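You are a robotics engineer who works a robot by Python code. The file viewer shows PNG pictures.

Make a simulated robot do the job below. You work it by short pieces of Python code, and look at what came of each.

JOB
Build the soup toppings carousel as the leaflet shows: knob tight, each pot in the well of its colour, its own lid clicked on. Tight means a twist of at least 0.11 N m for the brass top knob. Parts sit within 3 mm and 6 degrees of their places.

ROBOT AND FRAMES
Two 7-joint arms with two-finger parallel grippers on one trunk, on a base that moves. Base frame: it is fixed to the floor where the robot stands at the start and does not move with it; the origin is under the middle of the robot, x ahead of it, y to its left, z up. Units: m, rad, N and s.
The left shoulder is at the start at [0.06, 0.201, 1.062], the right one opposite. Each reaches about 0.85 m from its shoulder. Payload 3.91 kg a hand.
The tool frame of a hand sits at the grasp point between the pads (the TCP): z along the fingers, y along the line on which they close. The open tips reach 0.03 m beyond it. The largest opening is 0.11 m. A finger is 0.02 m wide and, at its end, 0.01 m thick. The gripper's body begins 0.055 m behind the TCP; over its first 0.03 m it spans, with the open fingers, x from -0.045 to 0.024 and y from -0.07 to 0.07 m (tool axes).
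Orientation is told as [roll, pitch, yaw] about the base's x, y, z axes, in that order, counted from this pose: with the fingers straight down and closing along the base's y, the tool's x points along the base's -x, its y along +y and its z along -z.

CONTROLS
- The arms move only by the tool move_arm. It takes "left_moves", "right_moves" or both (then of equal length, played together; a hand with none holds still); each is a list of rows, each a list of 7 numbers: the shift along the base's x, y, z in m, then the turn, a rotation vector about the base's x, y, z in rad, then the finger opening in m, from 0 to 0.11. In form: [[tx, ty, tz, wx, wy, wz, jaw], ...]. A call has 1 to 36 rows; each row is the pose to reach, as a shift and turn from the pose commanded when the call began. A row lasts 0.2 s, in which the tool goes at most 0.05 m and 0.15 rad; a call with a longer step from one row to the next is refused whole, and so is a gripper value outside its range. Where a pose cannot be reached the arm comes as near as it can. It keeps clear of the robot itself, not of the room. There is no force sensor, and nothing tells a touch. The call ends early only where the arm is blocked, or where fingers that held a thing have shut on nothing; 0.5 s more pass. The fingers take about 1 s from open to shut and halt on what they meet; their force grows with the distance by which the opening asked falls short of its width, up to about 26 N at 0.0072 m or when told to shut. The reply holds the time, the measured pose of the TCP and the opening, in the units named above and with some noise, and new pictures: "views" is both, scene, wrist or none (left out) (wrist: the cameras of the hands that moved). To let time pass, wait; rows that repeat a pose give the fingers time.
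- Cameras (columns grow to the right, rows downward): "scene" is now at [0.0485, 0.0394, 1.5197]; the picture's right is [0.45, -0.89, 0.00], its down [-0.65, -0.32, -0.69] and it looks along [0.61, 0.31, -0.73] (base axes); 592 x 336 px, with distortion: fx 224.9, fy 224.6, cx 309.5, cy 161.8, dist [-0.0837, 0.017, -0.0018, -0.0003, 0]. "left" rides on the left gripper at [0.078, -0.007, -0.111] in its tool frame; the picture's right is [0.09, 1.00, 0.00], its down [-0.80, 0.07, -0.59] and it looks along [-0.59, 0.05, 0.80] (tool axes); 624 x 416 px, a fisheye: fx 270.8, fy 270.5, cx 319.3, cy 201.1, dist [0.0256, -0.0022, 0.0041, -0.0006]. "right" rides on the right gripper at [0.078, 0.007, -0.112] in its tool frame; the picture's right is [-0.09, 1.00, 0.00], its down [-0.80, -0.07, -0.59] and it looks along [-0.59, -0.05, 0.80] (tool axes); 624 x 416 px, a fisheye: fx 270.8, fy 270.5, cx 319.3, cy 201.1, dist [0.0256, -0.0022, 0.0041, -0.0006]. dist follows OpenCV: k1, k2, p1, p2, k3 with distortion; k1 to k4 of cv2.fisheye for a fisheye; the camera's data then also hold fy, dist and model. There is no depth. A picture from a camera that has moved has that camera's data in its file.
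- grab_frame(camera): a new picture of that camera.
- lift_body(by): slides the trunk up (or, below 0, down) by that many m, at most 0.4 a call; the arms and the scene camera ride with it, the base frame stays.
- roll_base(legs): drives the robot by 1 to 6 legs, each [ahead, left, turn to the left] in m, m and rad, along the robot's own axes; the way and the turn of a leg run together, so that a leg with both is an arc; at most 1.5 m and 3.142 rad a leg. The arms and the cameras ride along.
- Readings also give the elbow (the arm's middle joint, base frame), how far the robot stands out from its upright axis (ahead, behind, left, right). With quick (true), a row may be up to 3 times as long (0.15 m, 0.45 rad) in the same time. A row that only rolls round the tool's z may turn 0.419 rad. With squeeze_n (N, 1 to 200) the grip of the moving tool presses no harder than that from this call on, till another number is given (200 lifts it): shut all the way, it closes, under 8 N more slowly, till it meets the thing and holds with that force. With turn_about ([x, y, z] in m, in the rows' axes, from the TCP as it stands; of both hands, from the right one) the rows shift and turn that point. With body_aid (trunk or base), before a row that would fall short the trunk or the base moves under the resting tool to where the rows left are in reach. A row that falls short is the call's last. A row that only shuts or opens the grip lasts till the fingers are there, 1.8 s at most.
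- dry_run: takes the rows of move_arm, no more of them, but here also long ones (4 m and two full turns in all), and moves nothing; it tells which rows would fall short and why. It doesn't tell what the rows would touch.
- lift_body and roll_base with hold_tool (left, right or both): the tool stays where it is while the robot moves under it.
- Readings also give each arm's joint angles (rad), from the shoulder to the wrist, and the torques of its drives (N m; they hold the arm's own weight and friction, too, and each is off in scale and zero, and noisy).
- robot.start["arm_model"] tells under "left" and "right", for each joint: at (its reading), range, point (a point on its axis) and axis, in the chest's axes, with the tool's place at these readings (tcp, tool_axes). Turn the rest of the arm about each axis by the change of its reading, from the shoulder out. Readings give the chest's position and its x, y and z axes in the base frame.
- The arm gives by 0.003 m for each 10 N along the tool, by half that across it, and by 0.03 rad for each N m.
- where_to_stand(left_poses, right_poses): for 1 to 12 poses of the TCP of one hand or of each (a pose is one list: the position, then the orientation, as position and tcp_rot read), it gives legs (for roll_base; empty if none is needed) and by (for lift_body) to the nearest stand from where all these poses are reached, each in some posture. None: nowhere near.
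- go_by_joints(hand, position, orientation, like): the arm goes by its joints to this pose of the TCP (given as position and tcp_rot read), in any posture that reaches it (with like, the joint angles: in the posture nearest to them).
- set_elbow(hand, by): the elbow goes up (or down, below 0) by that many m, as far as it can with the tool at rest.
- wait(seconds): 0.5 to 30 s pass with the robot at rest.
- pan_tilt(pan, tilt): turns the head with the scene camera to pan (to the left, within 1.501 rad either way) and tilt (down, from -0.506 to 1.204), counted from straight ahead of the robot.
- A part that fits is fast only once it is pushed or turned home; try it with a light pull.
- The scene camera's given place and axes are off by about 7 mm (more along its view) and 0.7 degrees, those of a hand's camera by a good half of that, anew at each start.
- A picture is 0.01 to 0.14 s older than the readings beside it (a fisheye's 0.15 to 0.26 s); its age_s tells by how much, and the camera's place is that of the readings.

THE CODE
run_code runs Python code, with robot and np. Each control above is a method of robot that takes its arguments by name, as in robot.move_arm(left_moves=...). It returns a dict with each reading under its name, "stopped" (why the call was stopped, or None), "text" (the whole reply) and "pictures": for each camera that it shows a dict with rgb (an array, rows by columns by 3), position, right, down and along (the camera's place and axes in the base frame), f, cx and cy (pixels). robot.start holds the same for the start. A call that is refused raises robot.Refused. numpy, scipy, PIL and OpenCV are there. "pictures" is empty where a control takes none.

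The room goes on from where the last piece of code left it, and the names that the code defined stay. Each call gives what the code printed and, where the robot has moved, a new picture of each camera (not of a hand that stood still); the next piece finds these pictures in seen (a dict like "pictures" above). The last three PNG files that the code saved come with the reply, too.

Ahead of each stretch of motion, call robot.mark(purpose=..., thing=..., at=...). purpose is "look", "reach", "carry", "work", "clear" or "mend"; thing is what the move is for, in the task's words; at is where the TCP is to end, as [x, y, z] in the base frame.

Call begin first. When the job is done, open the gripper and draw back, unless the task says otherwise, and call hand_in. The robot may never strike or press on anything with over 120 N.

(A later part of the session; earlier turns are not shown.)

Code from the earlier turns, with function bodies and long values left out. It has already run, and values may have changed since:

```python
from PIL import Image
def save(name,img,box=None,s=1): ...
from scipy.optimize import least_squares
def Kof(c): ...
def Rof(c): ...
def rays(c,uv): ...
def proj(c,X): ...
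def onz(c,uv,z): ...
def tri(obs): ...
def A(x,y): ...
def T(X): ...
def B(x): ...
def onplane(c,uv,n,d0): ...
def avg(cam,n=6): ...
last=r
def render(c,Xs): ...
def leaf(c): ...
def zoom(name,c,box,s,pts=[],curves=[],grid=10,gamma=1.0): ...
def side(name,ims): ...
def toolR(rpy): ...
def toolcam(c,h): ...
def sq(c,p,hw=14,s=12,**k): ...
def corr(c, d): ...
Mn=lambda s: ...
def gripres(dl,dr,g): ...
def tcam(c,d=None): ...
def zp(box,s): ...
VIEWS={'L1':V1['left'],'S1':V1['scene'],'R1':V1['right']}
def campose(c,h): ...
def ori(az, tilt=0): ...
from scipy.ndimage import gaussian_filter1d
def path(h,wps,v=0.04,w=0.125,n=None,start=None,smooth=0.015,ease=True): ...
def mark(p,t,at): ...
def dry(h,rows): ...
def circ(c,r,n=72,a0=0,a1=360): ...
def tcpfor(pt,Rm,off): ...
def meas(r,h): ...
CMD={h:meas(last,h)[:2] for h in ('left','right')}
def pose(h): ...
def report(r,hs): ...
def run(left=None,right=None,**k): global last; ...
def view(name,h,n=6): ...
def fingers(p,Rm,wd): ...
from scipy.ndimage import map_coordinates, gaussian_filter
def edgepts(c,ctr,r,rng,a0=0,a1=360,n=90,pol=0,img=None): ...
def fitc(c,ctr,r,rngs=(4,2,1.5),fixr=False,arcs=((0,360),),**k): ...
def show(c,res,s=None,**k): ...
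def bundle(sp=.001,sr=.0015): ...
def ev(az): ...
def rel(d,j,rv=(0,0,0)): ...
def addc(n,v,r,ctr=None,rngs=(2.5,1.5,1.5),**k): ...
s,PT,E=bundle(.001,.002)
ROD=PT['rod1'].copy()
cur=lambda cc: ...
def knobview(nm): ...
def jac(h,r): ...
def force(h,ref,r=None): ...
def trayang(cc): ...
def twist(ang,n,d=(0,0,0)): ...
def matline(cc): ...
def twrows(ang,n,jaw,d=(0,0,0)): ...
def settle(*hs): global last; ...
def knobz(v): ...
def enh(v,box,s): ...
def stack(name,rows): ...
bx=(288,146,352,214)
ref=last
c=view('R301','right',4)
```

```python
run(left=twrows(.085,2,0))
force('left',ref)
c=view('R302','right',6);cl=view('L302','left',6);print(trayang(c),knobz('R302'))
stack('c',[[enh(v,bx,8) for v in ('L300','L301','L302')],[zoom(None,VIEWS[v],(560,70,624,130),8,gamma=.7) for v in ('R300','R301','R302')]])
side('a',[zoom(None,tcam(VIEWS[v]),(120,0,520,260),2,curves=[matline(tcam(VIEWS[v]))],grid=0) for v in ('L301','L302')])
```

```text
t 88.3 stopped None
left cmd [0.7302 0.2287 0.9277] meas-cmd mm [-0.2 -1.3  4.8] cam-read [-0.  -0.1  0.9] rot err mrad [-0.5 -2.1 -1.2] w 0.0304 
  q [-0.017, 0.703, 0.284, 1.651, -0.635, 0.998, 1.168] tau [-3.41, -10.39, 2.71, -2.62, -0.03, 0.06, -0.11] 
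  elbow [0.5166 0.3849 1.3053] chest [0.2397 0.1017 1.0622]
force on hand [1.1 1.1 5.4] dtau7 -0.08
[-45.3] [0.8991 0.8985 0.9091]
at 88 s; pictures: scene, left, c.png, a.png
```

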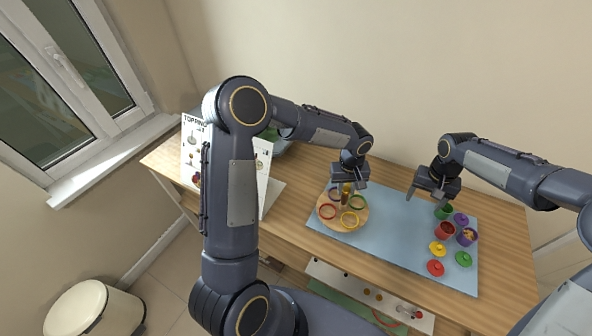

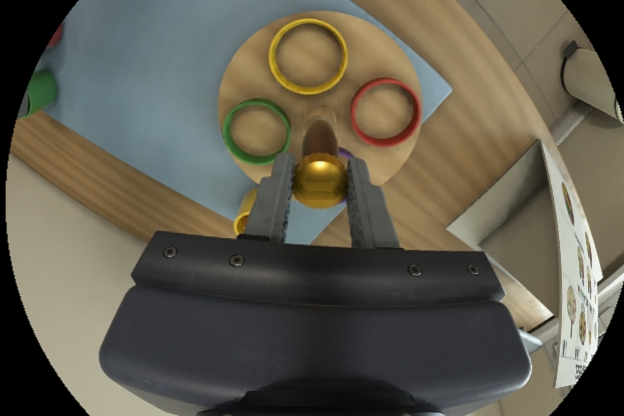

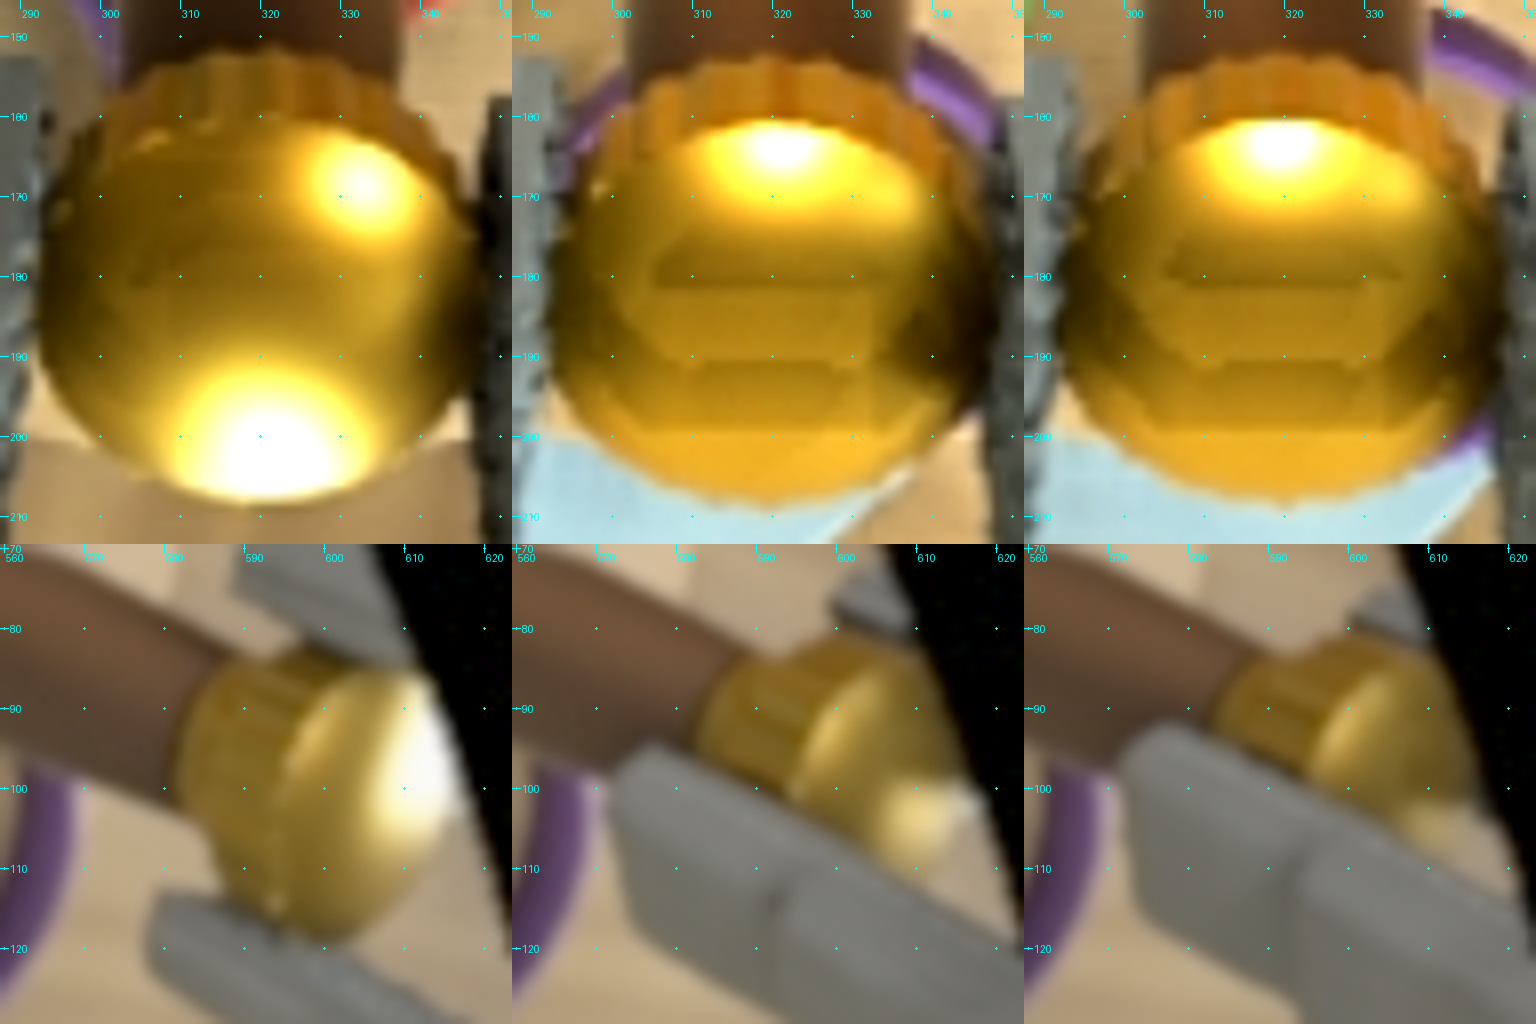

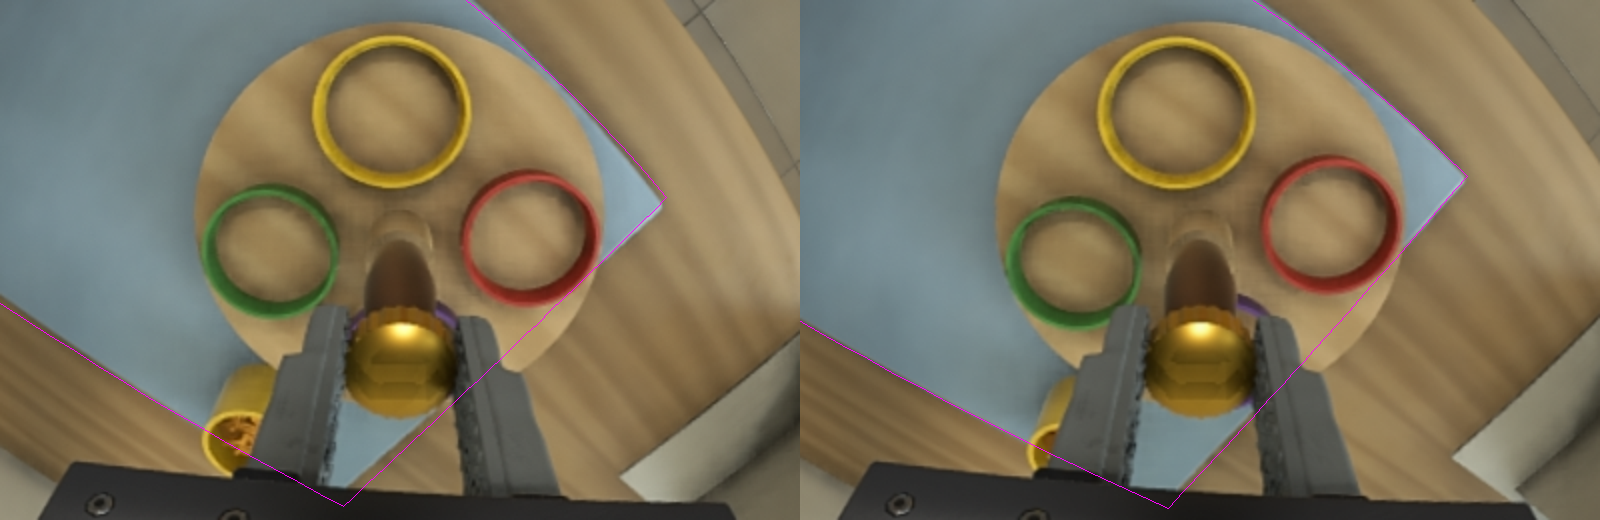

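```python
def ridge(v):
    im=VIEWS[v]['rgb'].astype(float); y=im[...,0]+im[...,1]-1.5*im[...,2]; xs=np.arange(307,333,.5); ys=np.arange(147,162,.05); e=[]
    for x in xs:
        pr=map_coordinates(y,[ys,np.full_like(ys,x)],order=3); e.append(ys[np.argmax(gaussian_filter1d(pr,10,order=1)[:230])])
    e=np.array(e); e-=np.polyval(np.polyfit(xs-320,e,2),xs-320); z=(e*np.exp(-2j*np.pi*(xs-320)/6.1)).mean()
    return round(float(-np.angle(-z)/2/np.pi*6.1),2),round(abs(z),2)
for v in ('L27','L280','L281','L282','L283','L29','L290','L291','L292','L293','L30','L300','L301','L302'):print(v,ridge(v))
r0=ridge('L302')[0];vs=['302']
for k in range(3):
    run(left=twrows(.52,2,0,(0,0,-.0001)),squeeze_n=20)
    force('left',ref);v=f'31{k}';vs.append(v)
    c=view('R'+v,'right',4);cl=view('L'+v,'left',4);ta=trayang(c);rg=ridge('L'+v);print(ta,knobz('R'+v),rg)
    if last['left_joint torques'][6]<-.18 or abs(ta[0]+45.3)>2 or abs(rg[0]-r0)>1.2 or last['stopped']: break
stack('c',[[enh('L'+v,bx,6) for v in vs],[zoom(None,VIEWS['R'+v],(560,70,624,130),6,gamma=.7) for v in vs]])
```

```text
L27 (0.37, np.float64(0.05))
L280 (0.42, np.float64(0.05))
L281 (0.68, np.float64(0.05))
L282 (0.07, np.float64(0.08))
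L283 (0.69, np.float64(0.07))
L29 (-2.13, np.float64(0.07))
L290 (-1.89, np.float64(0.08))
L291 (-1.7, np.float64(0.05))
L292 (1.57, np.float64(0.2))
L293 (2.74, np.float64(0.08))
L30 (1.39, np.float64(0.07))
L300 (1.55, np.float64(0.07))
L301 (-0.72, np.float64(0.07))
L302 (-0.5, np.float64(0.06))
t 89.0 stopped None
left cmd [0.7302 0.2292 0.9276] meas-cmd mm [-0.5 -1.4  4.8] cam-read [-0.3  0.2  0.8] rot err mrad [-0.3 -6.2 -1.2] w 0.0304 
  q [0.068, 0.723, 0.407, 1.655, -0.723, 1.031, 0.705] tau [-3.55, -10.35, 2.97, -2.59, 0.03, 0.18, -0.12] 
  elbow [0.523  0.4015 1.2961] chest [0.2398 0.1007 1.0629]
force on hand [1.8 1.2 4.5] dtau7 -0.09
[-45.5] [0.907  0.9113 0.8995] (-0.61, np.float64(0.08))
t 89.9 stopped None
left cmd [0.7304 0.2297 0.9275] meas-cmd mm [-0.2 -1.1  4.4] cam-read [ 0.4 -0.6  0.9] rot err mrad [-2.2 -7.   0.7] w 0.0302 
  q [0.138, 0.742, 0.51, 1.655, -0.791, 1.07, 0.232] tau [-3.44, -10.72, 3.02, -2.78, 0.11, 0.39, -0.09] 
  elbow [0.5248 0.4167 1.2827] chest [0.2393 0.1009 1.0616]
force on hand [2.6 0.6 2.8] dtau7 -0.06
[-44.7] [0.8997 0.8991 0.8998] (-0.85, np.float64(0.06))
t 90.7 stopped None
left cmd [0.7308 0.23   0.9274] meas-cmd mm [-0.7 -0.7  4.1] cam-read [-0.5  0.3  0.4] rot err mrad [-2.6 -2.4 -4.6] w 0.0302 
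  q [0.208, 0.773, 0.614, 1.651, -0.86, 1.119, -0.25] tau [-3.09, -11.32, 3.42, -3.43, -0.38, 0.02, -0.08] 
  elbow [0.528  0.4289 1.2719] chest [0.2391 0.1008 1.0616]
force on hand [0.  0.4 2.2] dtau7 -0.05
[-45.4] [0.8984 0.8983 0.8985] (-1.03, np.float64(0.05))
at 91 s; pictures: scene, left, c.png
```

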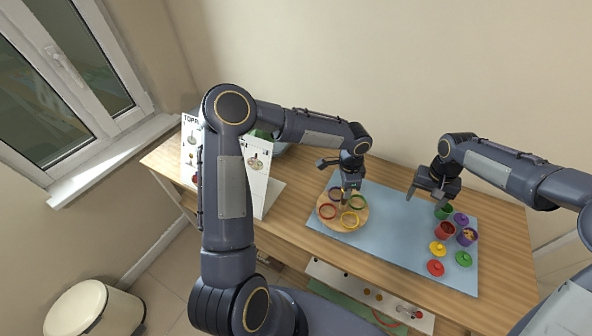

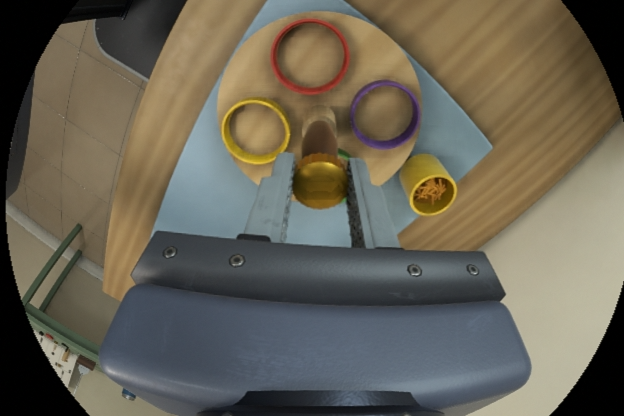

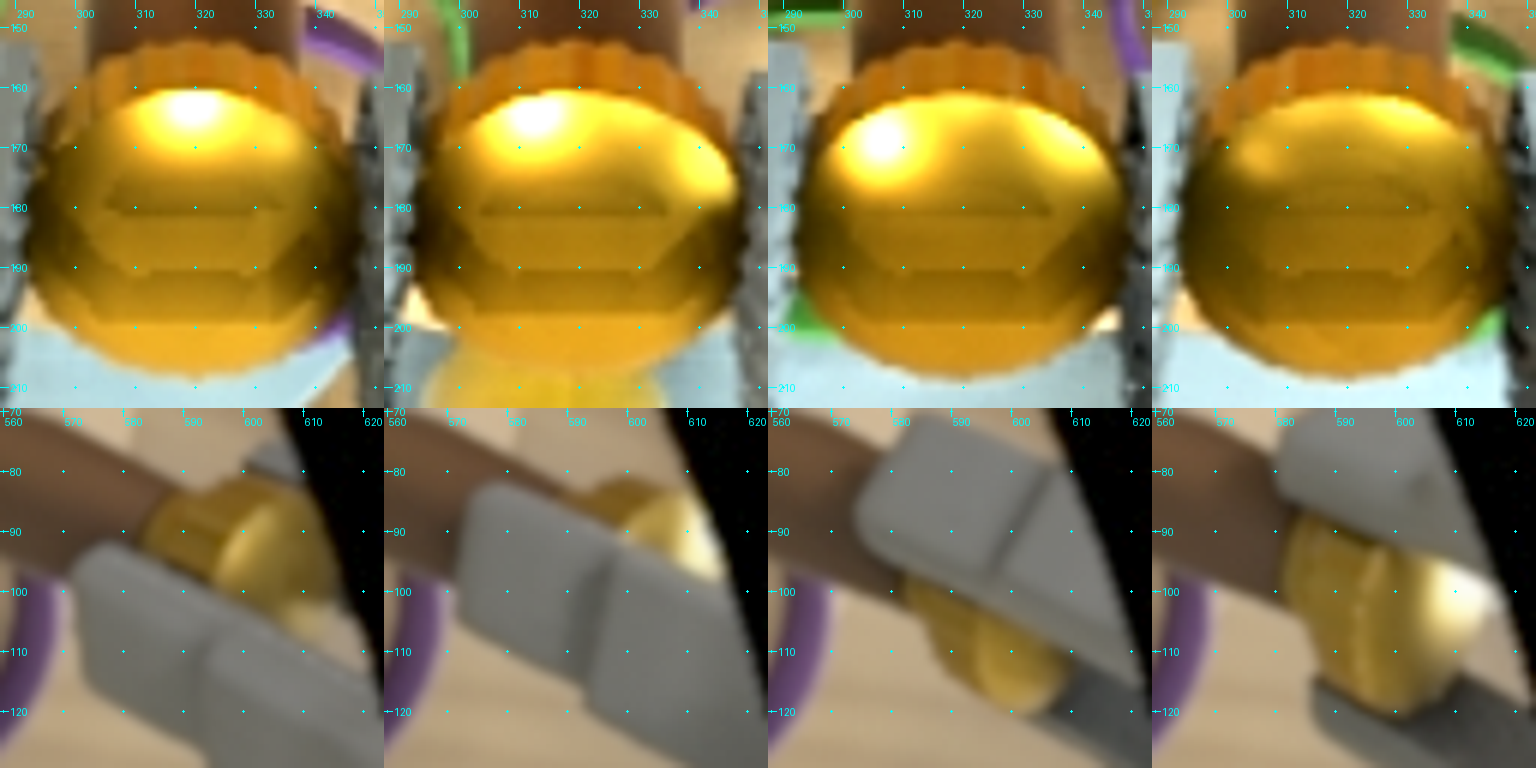

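```python
GP=PT['gpot'].copy(); BR=np.array([-.0013,-.002,.0008])
pg=np.r_[GP[:2],.834]-BR
mark('reach','green pot',pg)
rows=path('right',[(pg+[-.02,.02,.09],ori(210),.072),(pg+[0,0,.03],ori(215),.072)]); rows.insert(-1,list((np.array(rows[-1])*.75+np.array(rows[-2])*.25)))
dry('right',rows)
run(right=rows)
c=view('R32','right')
rg=fitc(c,GP,.0235,rngs=(5,3,1.5),pol=1);print(rg[:3]); p,Rm=VIEWS['R32']['tcp'];print(rg[0]-p)
side('a',[show(c,rg,5),zoom(None,c,(524,80,624,240),6,gamma=.6)])
```

```text
9 every row is in reach
t 92.8 stopped None
right cmd [ 0.8872 -0.1123  0.8632] meas-cmd mm [-2.6 -0.6 -0.1] cam-read [ 0.7 -1.1 -0.2] rot err mrad [ 1.9  6.2 -6. ] w 0.0725 
  q [0.106, 1.133, 0.229, 0.894, -0.602, 1.199, -0.37] tau [-7.52, -24.86, 2.85, -4.21, 0.02, -0.09, -0.03] 
  elbow [ 0.6021 -0.182   1.1839] chest [0.2394 0.1006 1.0616]
(array([ 0.8857, -0.1159,  0.82  ]), np.float64(0.023397893226591016), np.float64(0.1023559118192132))
[ 0.0012 -0.003  -0.043 ]
at 93 s; pictures: scene, right, a.png
```

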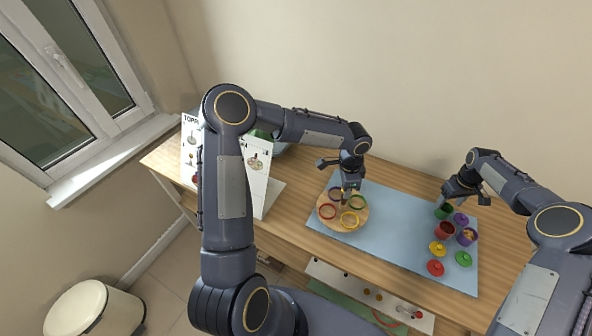

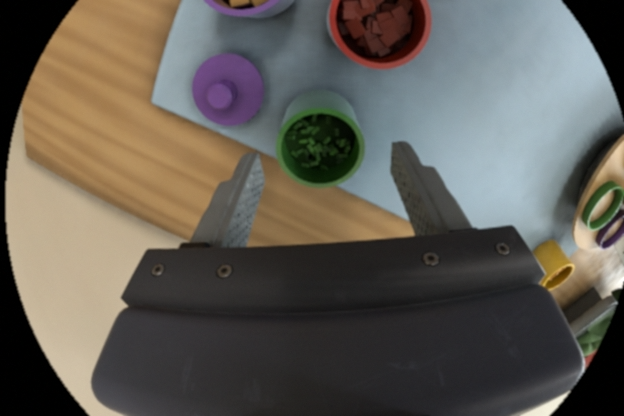

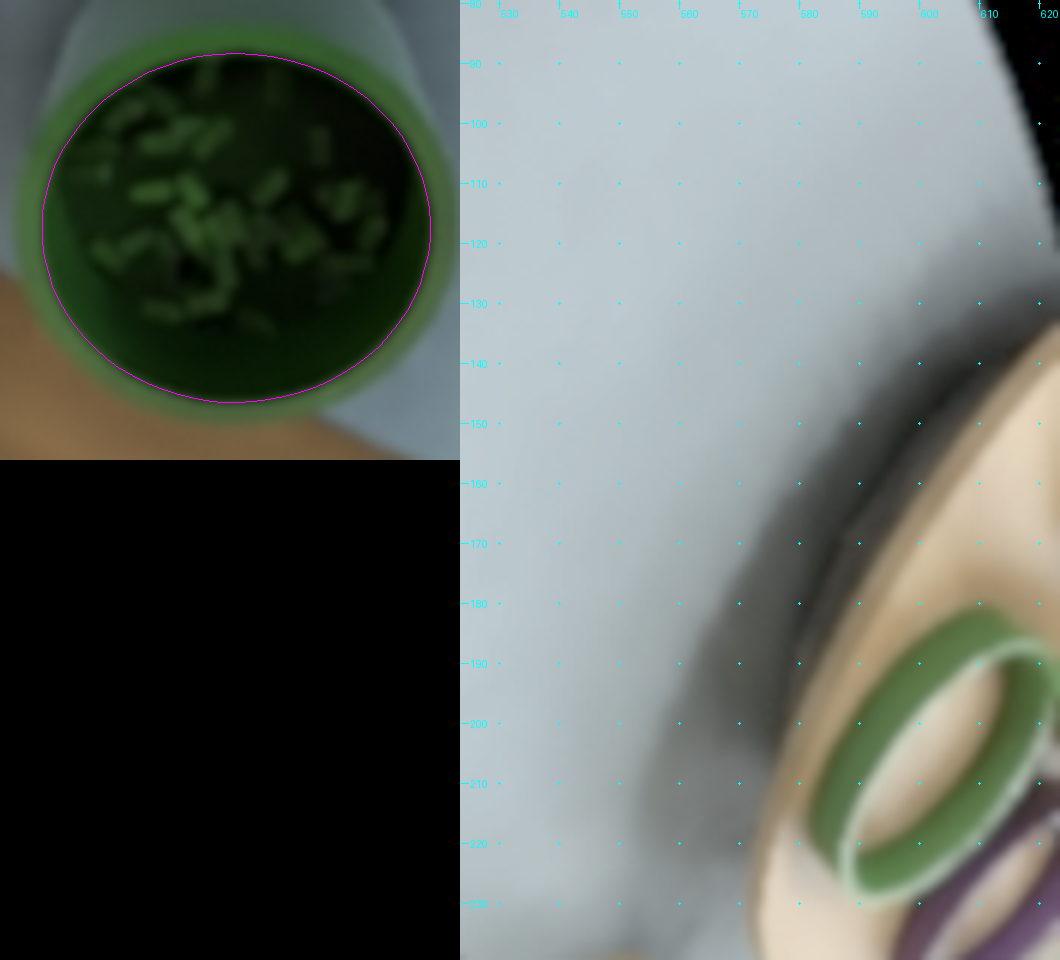

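```python
d=np.array([.0012,-.002,-.029])
run(right=[rel(d*f,.068) for f in (.25,.65,.92,1)])
c=view('R33','right',24)
def unwrap(cc,a0=210,a1=375,z0=.766,z1=.796,R_=.0627,g=None):
    a,z=np.meshgrid(np.radians(np.arange(a0,a1,.125)),np.arange(z1,z0,-.00015))
    X=np.stack([ROD[0]+R_*np.cos(a),ROD[1]+R_*np.sin(a),z],-1); im=render(cc,X).astype(float)
    m=g or np.median(im[115:160]); return Image.fromarray(np.clip((im/m-.55)/.9*255,0,255).astype(np.uint8))
mark('work','brass top knob',CMD['left'][0])
run(left=twrows(.4,2,0,(0,0,-.0012)))
force('left',ref)
c2=view('R34','right',24);cl=view('L34','left',4);print(ridge('L34'))
c2={**c,'rgb':c2['rgb']}
stack('a',[[unwrap(c)],[unwrap(c2)],[unwrap(tcam(VIEWS['R8']))]])
side('b',[zoom(None,cc,(534,100,624,240),7,gamma=.5) for cc in (c,c2)])
```

```text
t 94.0 stopped None
right cmd [ 0.8884 -0.1143  0.8342] meas-cmd mm [-2.4 -2.2  0.9] cam-read [ 1.5 -0.6 -0.4] rot err mrad [ 5.4  0.8 -6.2] w 0.0675 
  q [0.136, 1.182, 0.248, 0.888, -0.635, 1.152, -0.365] tau [-8.39, -26.01, 3.04, -3.5, 0.0, -0.09, 0.05] 
  elbow [ 0.6059 -0.1858  1.1698] chest [0.2395 0.1006 1.0618]
t 94.7 stopped None
left cmd [0.7312 0.23   0.9262] meas-cmd mm [-0.8 -0.9  4.7] cam-read [1.6 0.8 0.3] rot err mrad [-3.4 -1.2 -3. ] w 0.0302 
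  q [0.246, 0.796, 0.675, 1.649, -0.901, 1.147, -0.628] tau [-3.08, -10.34, 2.98, -3.05, -0.35, -0.05, -0.1] 
  elbow [0.5328 0.4371 1.2632] chest [0.2394 0.1006 1.0618]
force on hand [-0.1  0.8  4.5] dtau7 -0.07
(-0.48, np.float64(0.04))
at 95 s; pictures: scene, right, left, a.png, b.png
```

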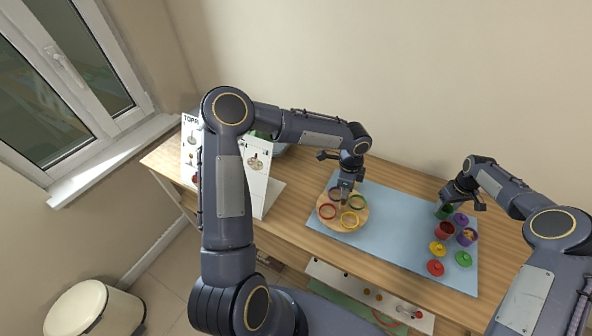

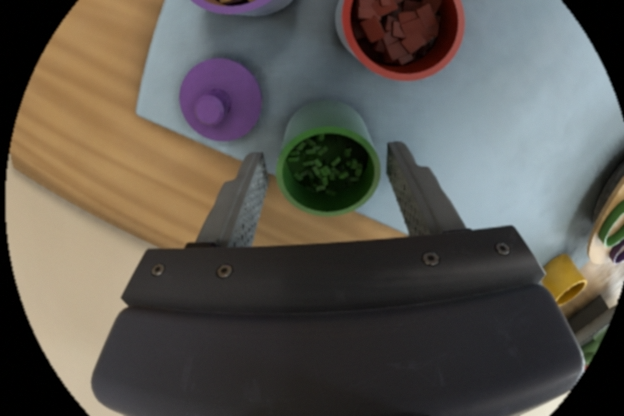

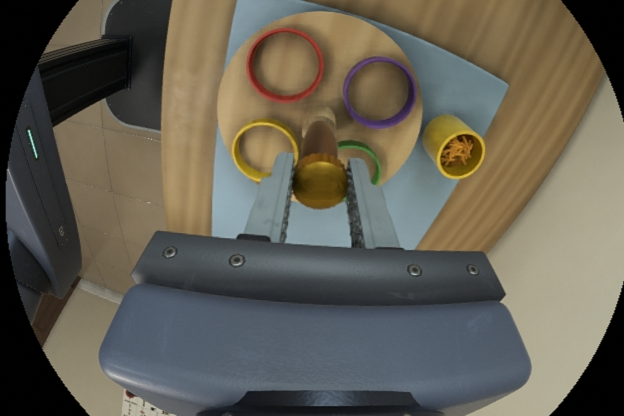

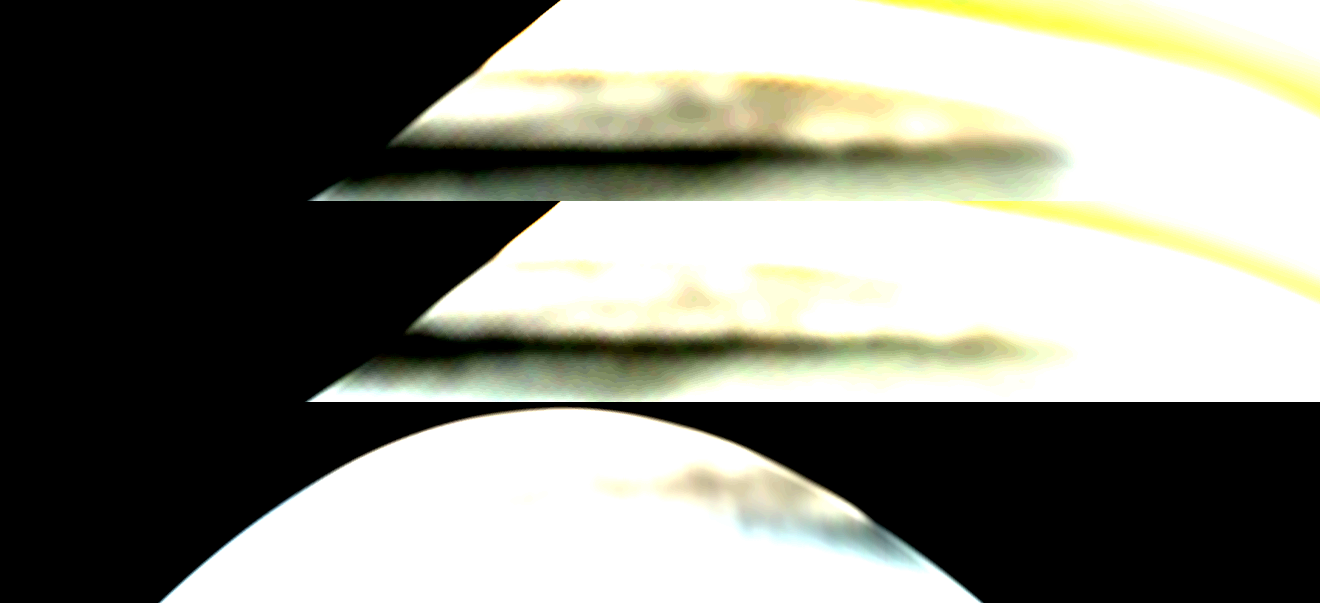

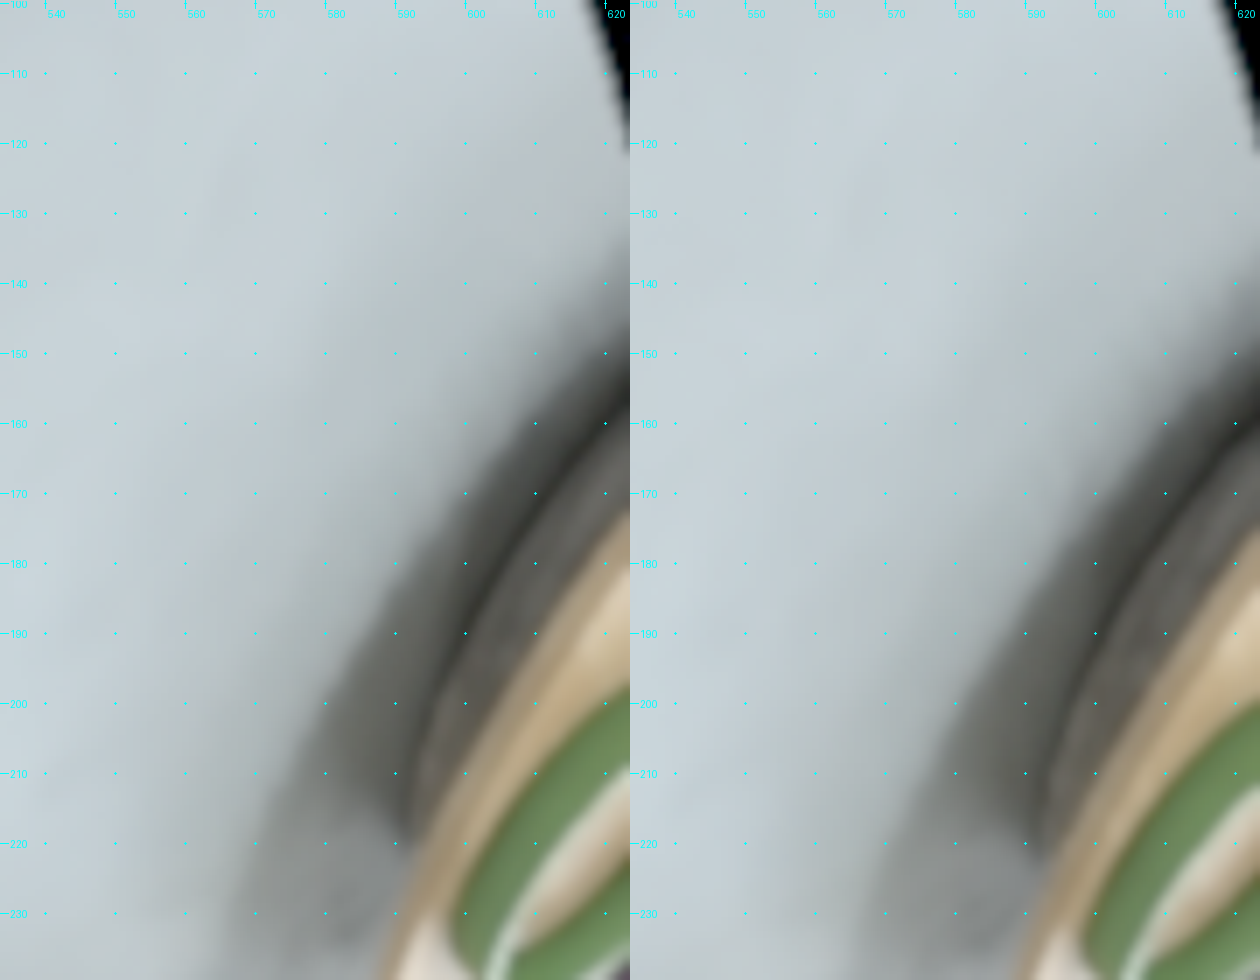

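```python
def silh(v):
    im=VIEWS[v]['rgb'].astype(float); y=im[...,0]+im[...,1]-1.5*im[...,2]; ys=np.arange(145,160,.05)
    return np.mean([ys[np.argmax(gaussian_filter1d(map_coordinates(y,[ys,np.full_like(ys,x)],order=3),10,order=1)[:240])] for x in np.arange(314,326,1.)])
def fit3(cc,ctr,r,arcs,rngs=(3,1.5),**k):
    x=np.r_[ctr]
    for rng in rngs:
        E_=np.concatenate([edgepts(cc,x,r,rng,a0,a1,n=int((a1-a0)/2),**k) for a0,a1 in arcs])
        px=np.linalg.norm(x-cc['position'])/cc['f']
        s=least_squares(lambda x:(np.linalg.norm(onz(cc,E_,x[2])[:,:2]-x[:2],axis=1)-r)/px,x,loss='cauchy',f_scale=.3,x_scale=.001); x=s.x
    return x,r,np.median(abs(s.fun)),E_
turn={'L23':0,'L24':3.14,'L25':5.04,'L26':6.24,'L27':6.24,'L280':7.79,'L281':9.34,'L282':10.89,'L283':12.44,'L29':12.44,'L290':13.99,'L291':15.54,'L292':17.09,'L293':18.64,'L30':18.64,'L300':19.54,'L301':20.44,'L302':20.52,'L310':21.04,'L311':21.56,'L312':22.08,'L34':22.48}
for v,a in turn.items():
    cc=tcam(VIEWS[v]);p,Rm=VIEWS[v]['tcp'];az=np.degrees(np.arctan2(Rm[1,0],Rm[0,0]))
    x,_,e,_=fit3(cc,[*ROD[:2],.808],.095,((az-125,az+125),))
    print(v,round(a/2/np.pi,2),'tcp above tray',round((p[2]-x[2])*1e3,2),'tray in tool',(Rm.T@(x-p)*1e3).round(2),round(e,2),'knob edge y',round(silh(v),2))
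stack('c',[[zoom(None,VIEWS[v],(570,75,620,125),8,gamma=.6) for v in r] for r in (('R282','R290','R292','R300'),('R291','R30','R311','R312'))])
```

```text
L23 0.0 tcp above tray 129.7 tray in tool [ -1.52   0.16 129.7 ] 0.1 knob edge y 149.73
L24 0.5 tcp above tray 127.94 tray in tool [ -0.23  -0.19 127.95] 0.1 knob edge y 151.19
L25 0.8 tcp above tray 127.45 tray in tool [ -1.36  -0.68 127.44] 0.1 knob edge y 151.45
L26 0.99 tcp above tray 126.8 tray in tool [ -1.19   0.32 126.8 ] 0.1 knob edge y 151.7
L27 0.99 tcp above tray 124.7 tray in tool [ -1.93  -0.31 124.7 ] 0.08 knob edge y 154.4
L280 1.24 tcp above tray 124.24 tray in tool [ -1.17  -0.15 124.25] 0.11 knob edge y 154.64
L281 1.49 tcp above tray 123.9 tray in tool [ -1.23  -0.72 123.91] 0.1 knob edge y 154.68
L282 1.73 tcp above tray 123.66 tray in tool [ -2.14  -0.58 123.65] 0.08 knob edge y 154.99
L283 1.98 tcp above tray 123.11 tray in tool [ -2.4    0.04 123.1 ] 0.09 knob edge y 154.54
L29 1.98 tcp above tray 125.17 tray in tool [ -0.82  -0.07 125.18] 0.1 knob edge y 152.2
L290 2.23 tcp above tray 124.8 tray in tool [ -0.37  -0.14 124.8 ] 0.1 knob edge y 152.26
L291 2.47 tcp above tray 124.45 tray in tool [ -0.76  -0.7  124.45] 0.1 knob edge y 152.35
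L292 2.72 tcp above tray 124.25 tray in tool [ -1.2   -0.32 124.26] 0.1 knob edge y 152.45
L293 2.97 tcp above tray 123.15 tray in tool [ -1.82   0.36 123.16] 0.09 knob edge y 153.54
L30 2.97 tcp above tray 123.96 tray in tool [ -1.56  -0.02 123.96] 0.1 knob edge y 152.08
L300 3.11 tcp above tray 123.76 tray in tool [ -1.15   0.   123.75] 0.11 knob edge y 152.09
L301 3.25 tcp above tray 123.1 tray in tool [ -0.79  -0.56 123.1 ] 0.11 knob edge y 153.06
L302 3.27 tcp above tray 123.06 tray in tool [ -0.56  -0.12 123.06] 0.09 knob edge y 152.69
L310 3.35 tcp above tray 122.91 tray in tool [ -0.28  -0.3  122.91] 0.1 knob edge y 152.7
L311 3.43 tcp above tray 122.55 tray in tool [ -0.61  -0.45 122.55] 0.08 knob edge y 152.95
L312 3.51 tcp above tray 122.72 tray in tool [ -0.82  -0.6  122.72] 0.12 knob edge y 152.97
L34 3.58 tcp above tray 122.45 tray in tool [ -1.03  -0.53 122.45] 0.1 knob edge y 152.97
at 95 s; pictures: c.png
```

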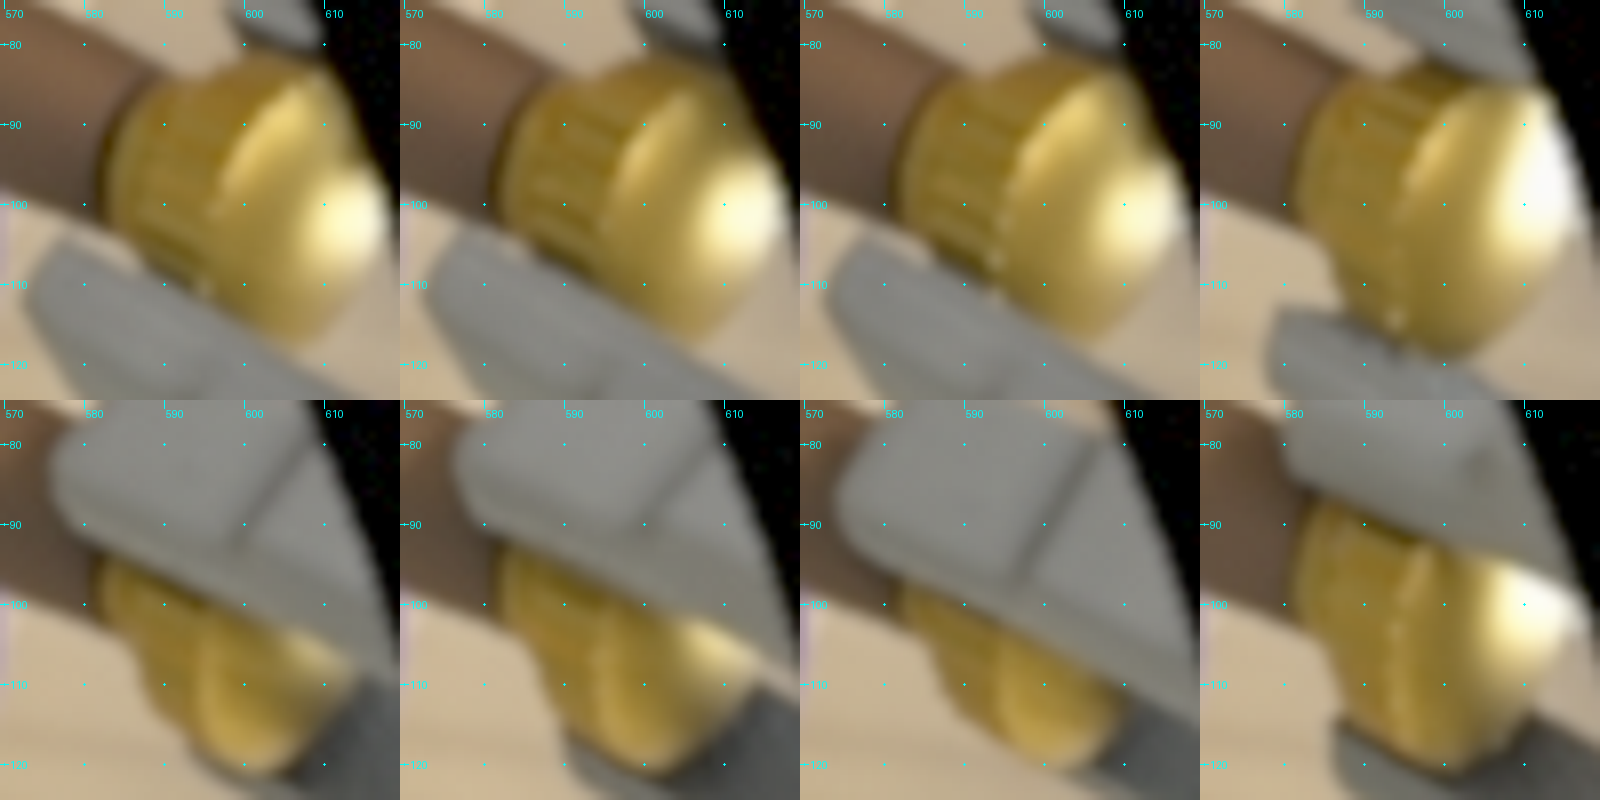

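```python
def kstat(v):
    cc=tcam(VIEWS[v]);p,Rm=VIEWS[v]['tcp'];az=np.degrees(np.arctan2(Rm[1,0],Rm[0,0]))
    x,_,e,_=fit3(cc,[*ROD[:2],.808],.095,((az-125,az+125),)); h=(p[2]-x[2])*1e3; y=silh(v)
    print(v,'tcp above tray',round(h,2),(Rm.T@(x-p)*1e3).round(2),'edge',round(y,2),'knob h',round(h+(y-152)/.95,2),'ridge',ridge(v))
def unwrap(cc,a0=250,a1=350,z0=.768,z1=.788,R_=.0627):
    a,z=np.meshgrid(np.radians(np.arange(a0,a1,.1)),np.arange(z1,z0,-.00015))
    X=np.stack([ROD[0]+R_*np.cos(a),ROD[1]+R_*np.sin(a),z],-1); im=render(cc,X).astype(float)
    m=np.median(im[30:70,300:700]); return Image.fromarray(np.clip((im/m-.6)/.8*255,0,255).astype(np.uint8))
cb=tcam(VIEWS['R34']); vs=['34']; r0=ridge('L34')[0]
for k in range(3):
    run(left=twrows(.8,2,0,(0,0,-.0002)))
    force('left',ref);v=f'35{k}';vs.append(v)
    view('R'+v,'right',12);cl=view('L'+v,'left',4);kstat('L'+v)
    if last['left_joint torques'][6]<-.18 or abs(ridge('L'+v)[0]-r0)>1.5 or last['stopped']: break
stack('c',[[enh('L'+v,bx,6) for v in vs]])
stack('a',[[unwrap({**cb,'rgb':VIEWS['R'+v]['rgb']})] for v in vs])
```

```text
t 95.5 stopped None
left cmd [0.7319 0.2297 0.926 ] meas-cmd mm [-1.2 -0.5  4.9] cam-read [-1.9  1.   0.9] rot err mrad [-3.9  2.   2.6] w 0.0302 
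  q [0.323, 0.848, 0.808, 1.644, -0.988, 1.22, -1.372] tau [-3.17, -10.82, 3.24, -2.8, -0.47, -0.11, -0.08] 
  elbow [0.5425 0.454  1.2438] chest [0.2394 0.1006 1.0611]
force on hand [-0.3  0.9  3.5] dtau7 -0.05
L350 tcp above tray 122.38 [ -1.19  -0.29 122.38] edge 152.94 knob h 123.37 ridge (-0.56, np.float64(0.03))
t 96.4 stopped None
left cmd [0.7322 0.2289 0.9258] meas-cmd mm [-0.4 -1.   5.1] cam-read [-0.2 -0.6  0.9] rot err mrad [-0.6  3.4 -1.7] w 0.0302 
  q [0.382, 0.911, 0.92, 1.642, -1.075, 1.29, -2.128] tau [-4.13, -10.35, 4.14, -2.1, -0.1, -0.38, -0.05] 
  elbow [0.5459 0.4668 1.2212] chest [0.2399 0.1016 1.0628]
force on hand [0.6 3.2 2.7] dtau7 -0.02
L351 tcp above tray 122.24 [ -1.17  -0.07 122.24] edge 152.93 knob h 123.21 ridge (-0.6, np.float64(0.08))
t 97.3 stopped None
left cmd [0.7318 0.2282 0.9256] meas-cmd mm [-0.9 -1.2  5. ] cam-read [ 0.4  0.3 -0.6] rot err mrad [ 3.4  2.8 -3.7] w 0.0302 
  q [0.433, 0.972, 1.031, 1.641, -1.154, 1.37, -2.89] tau [-4.56, -10.66, 4.75, -1.59, -0.19, -0.51, -0.14] 
  elbow [0.5505 0.4782 1.1991] chest [0.2394 0.1014 1.0616]
force on hand [0.5 3.8 1.2] dtau7 -0.11
L352 tcp above tray 122.04 [ -0.93   0.1  122.05] edge 152.88 knob h 122.96 ridge (-0.86, np.float64(0.06))
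at 97 s; pictures: scene, left, c.png, a.png
```

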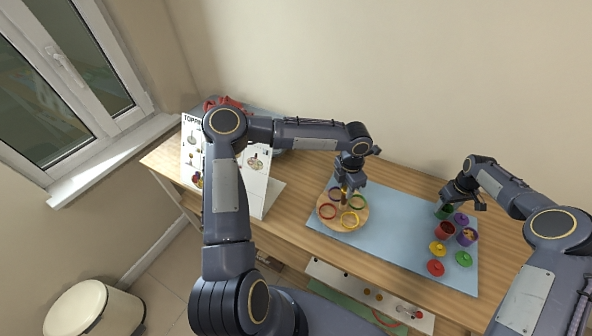

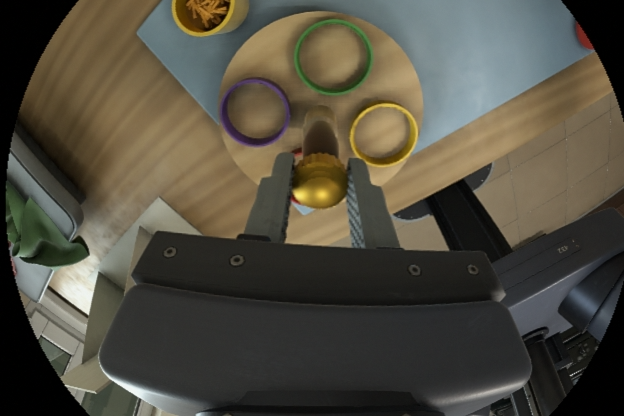

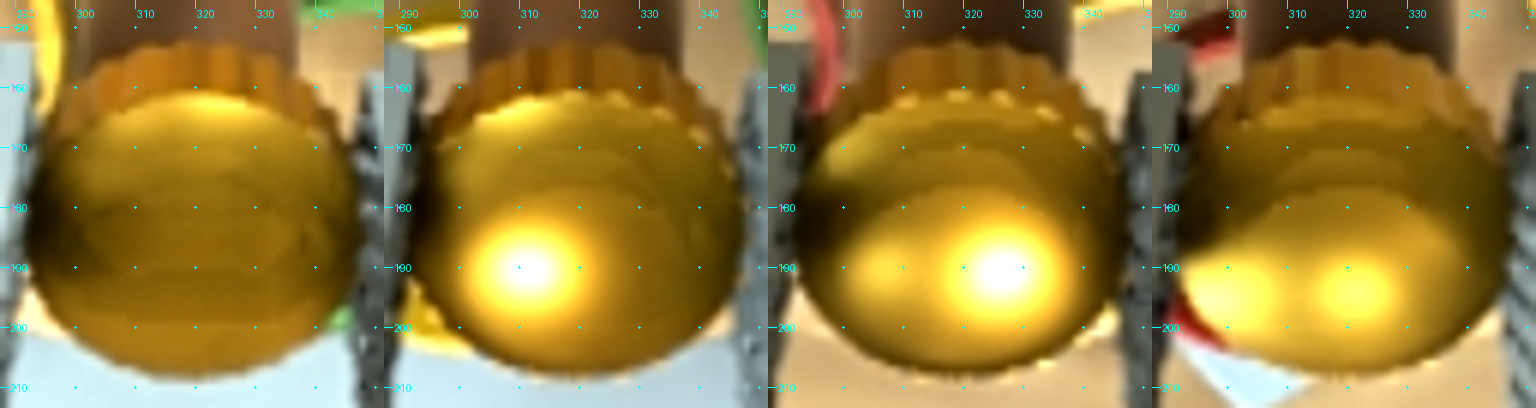

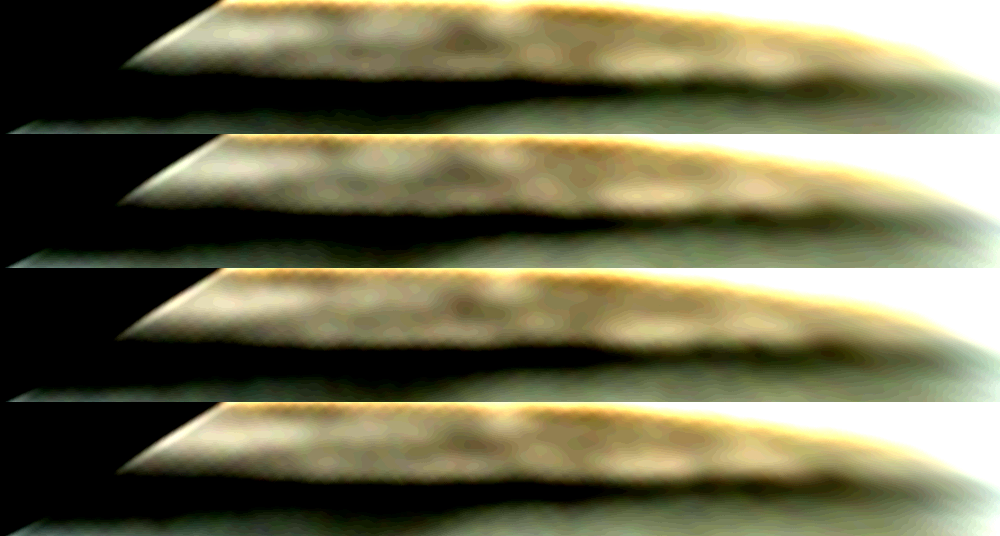

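```python
run(left=[rel([0,0,0],.044)]+twrows(-6.2,16,.044,(0,.0002,.0035)))
ref=last
run(left=[rel([0,0,0],0)],squeeze_n=20)
view('L36','left',4);view('R36','right',12);kstat('L36')
vs=['36']; r0=ridge('L36')[0]
for k in range(2):
    run(left=twrows(.73,3,0,(0,0,-.0025 if k==0 else -.0002)))
    force('left',ref);v=f'36{k}';vs.append(v)
    view('R'+v,'right',12);cl=view('L'+v,'left',4);kstat('L'+v)
    if last['left_joint torques'][6]<-.18 or abs(ridge('L'+v)[0]-r0)>1.5 or last['stopped']: break
stack('c',[[enh('L'+v,bx,6) for v in vs]])
stack('a',[[unwrap({**cb,'rgb':VIEWS['R'+v]['rgb']})] for v in vs])
```

```text
t 101.6 stopped None
left cmd [0.7317 0.2284 0.9291] meas-cmd mm [-0.2 -1.3  1.7] cam-read [0.9 0.2 0.4] rot err mrad [0.4 4.8 3.3] w 0.0443 
  q [-0.293, 0.693, -0.11, 1.642, -0.346, 0.913, 2.796] tau [-4.57, -12.58, 2.49, -4.75, 0.08, 0.0, -0.1] 
  elbow [0.5031 0.3315 1.3298] chest [0.2412 0.1015 1.0613]
t 102.7 stopped None
left cmd [0.7317 0.2284 0.9291] meas-cmd mm [-0.3 -1.6  1.9] cam-read [0.9 0.3 0.4] rot err mrad [1.3 4.8 3.9] w 0.0307 
  q [-0.295, 0.693, -0.112, 1.641, -0.346, 0.915, 2.798] tau [-3.87, -12.1, 1.15, -5.13, -0.35, -0.24, -0.07] 
  elbow [0.5051 0.3293 1.3282] chest [0.2409 0.1014 1.0613]
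L36 tcp above tray 121.98 [ -1.12  -0.37 121.98] edge 153.39 knob h 123.44 ridge (2.79, np.float64(0.05))
t 103.6 stopped None
left cmd [0.731  0.2282 0.9266] meas-cmd mm [-0.3 -0.4  2.8] cam-read [0.5 0.9 1.2] rot err mrad [3.4 2.2 1.7] w 0.0317 
  q [-0.168, 0.693, 0.07, 1.649, -0.489, 0.942, 2.173] tau [-3.82, -11.04, 2.34, -3.84, -0.23, -0.35, -0.2] 
  elbow [0.5129 0.3557 1.3201] chest [0.2405 0.1008 1.0625]
force on hand [-1.6  0.1  5. ] dtau7 -0.1
L360 tcp above tray 120.72 [  0.21   0.06 120.72] edge 152.48 knob h 121.22 ridge (-2.98, np.float64(0.04))
at 104 s; pictures: scene, left, c.png, a.png
```

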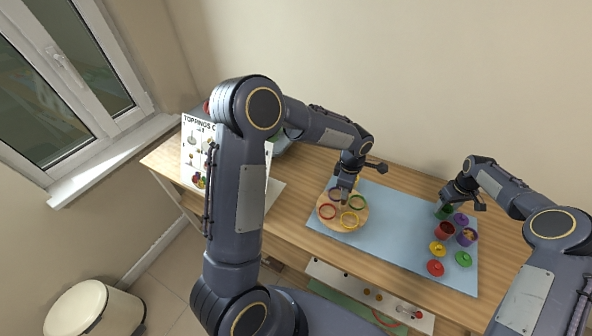

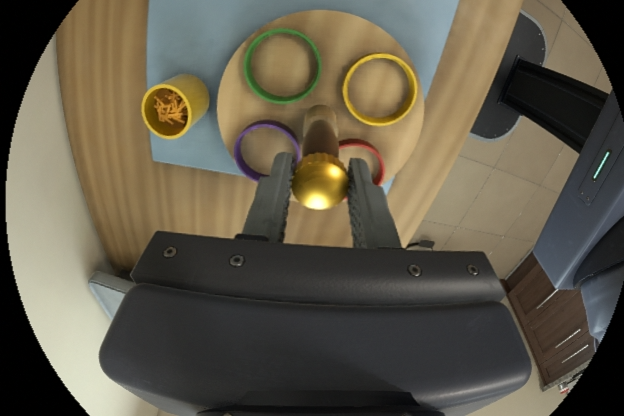

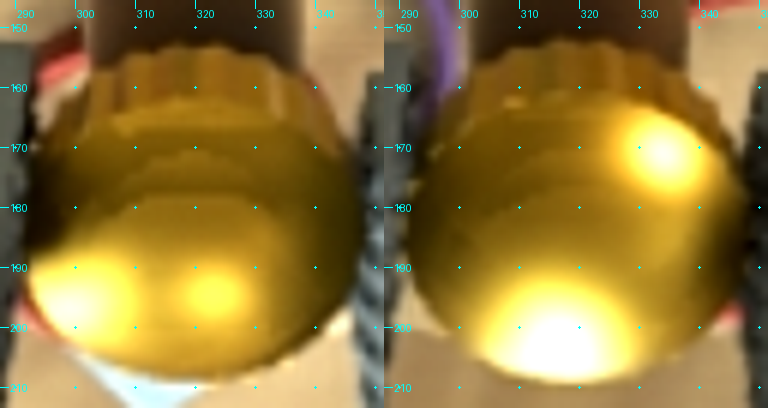

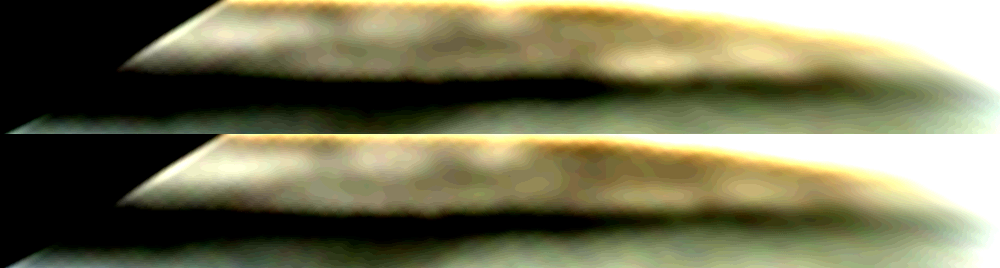

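```python
run(left=twrows(.52,4,0,(0,0,0)),squeeze_n=200)
force('left',ref);v='361';vs.append(v)
view('R'+v,'right',16);cl=view('L'+v,'left',4);kstat('L'+v)
stack('c',[[enh('L'+v,bx,6) for v in vs]])
stack('a',[[unwrap({**cb,'rgb':VIEWS['R'+v]['rgb']})] for v in vs])
```

```text
t 104.9 stopped None
left cmd [0.7305 0.2284 0.9266] meas-cmd mm [-0.8 -1.6  2.7] cam-read [ 1.4 -1.3  2.4] rot err mrad [ 5.  -1.3 12.5] w 0.0302 
  q [-0.099, 0.698, 0.168, 1.653, -0.562, 0.962, 1.719] tau [-4.55, -11.89, 2.85, -4.54, -0.35, -0.05, -0.42] 
  elbow [0.5143 0.3697 1.3115] chest [0.2406 0.1007 1.0626]
force on hand [-0.8 -0.3  1.3] dtau7 -0.32
L361 tcp above tray 119.71 [ -1.01  -0.22 119.72] edge 155.23 knob h 123.11 ridge (1.91, np.float64(0.08))
at 105 s; pictures: scene, left, c.png, a.png
```

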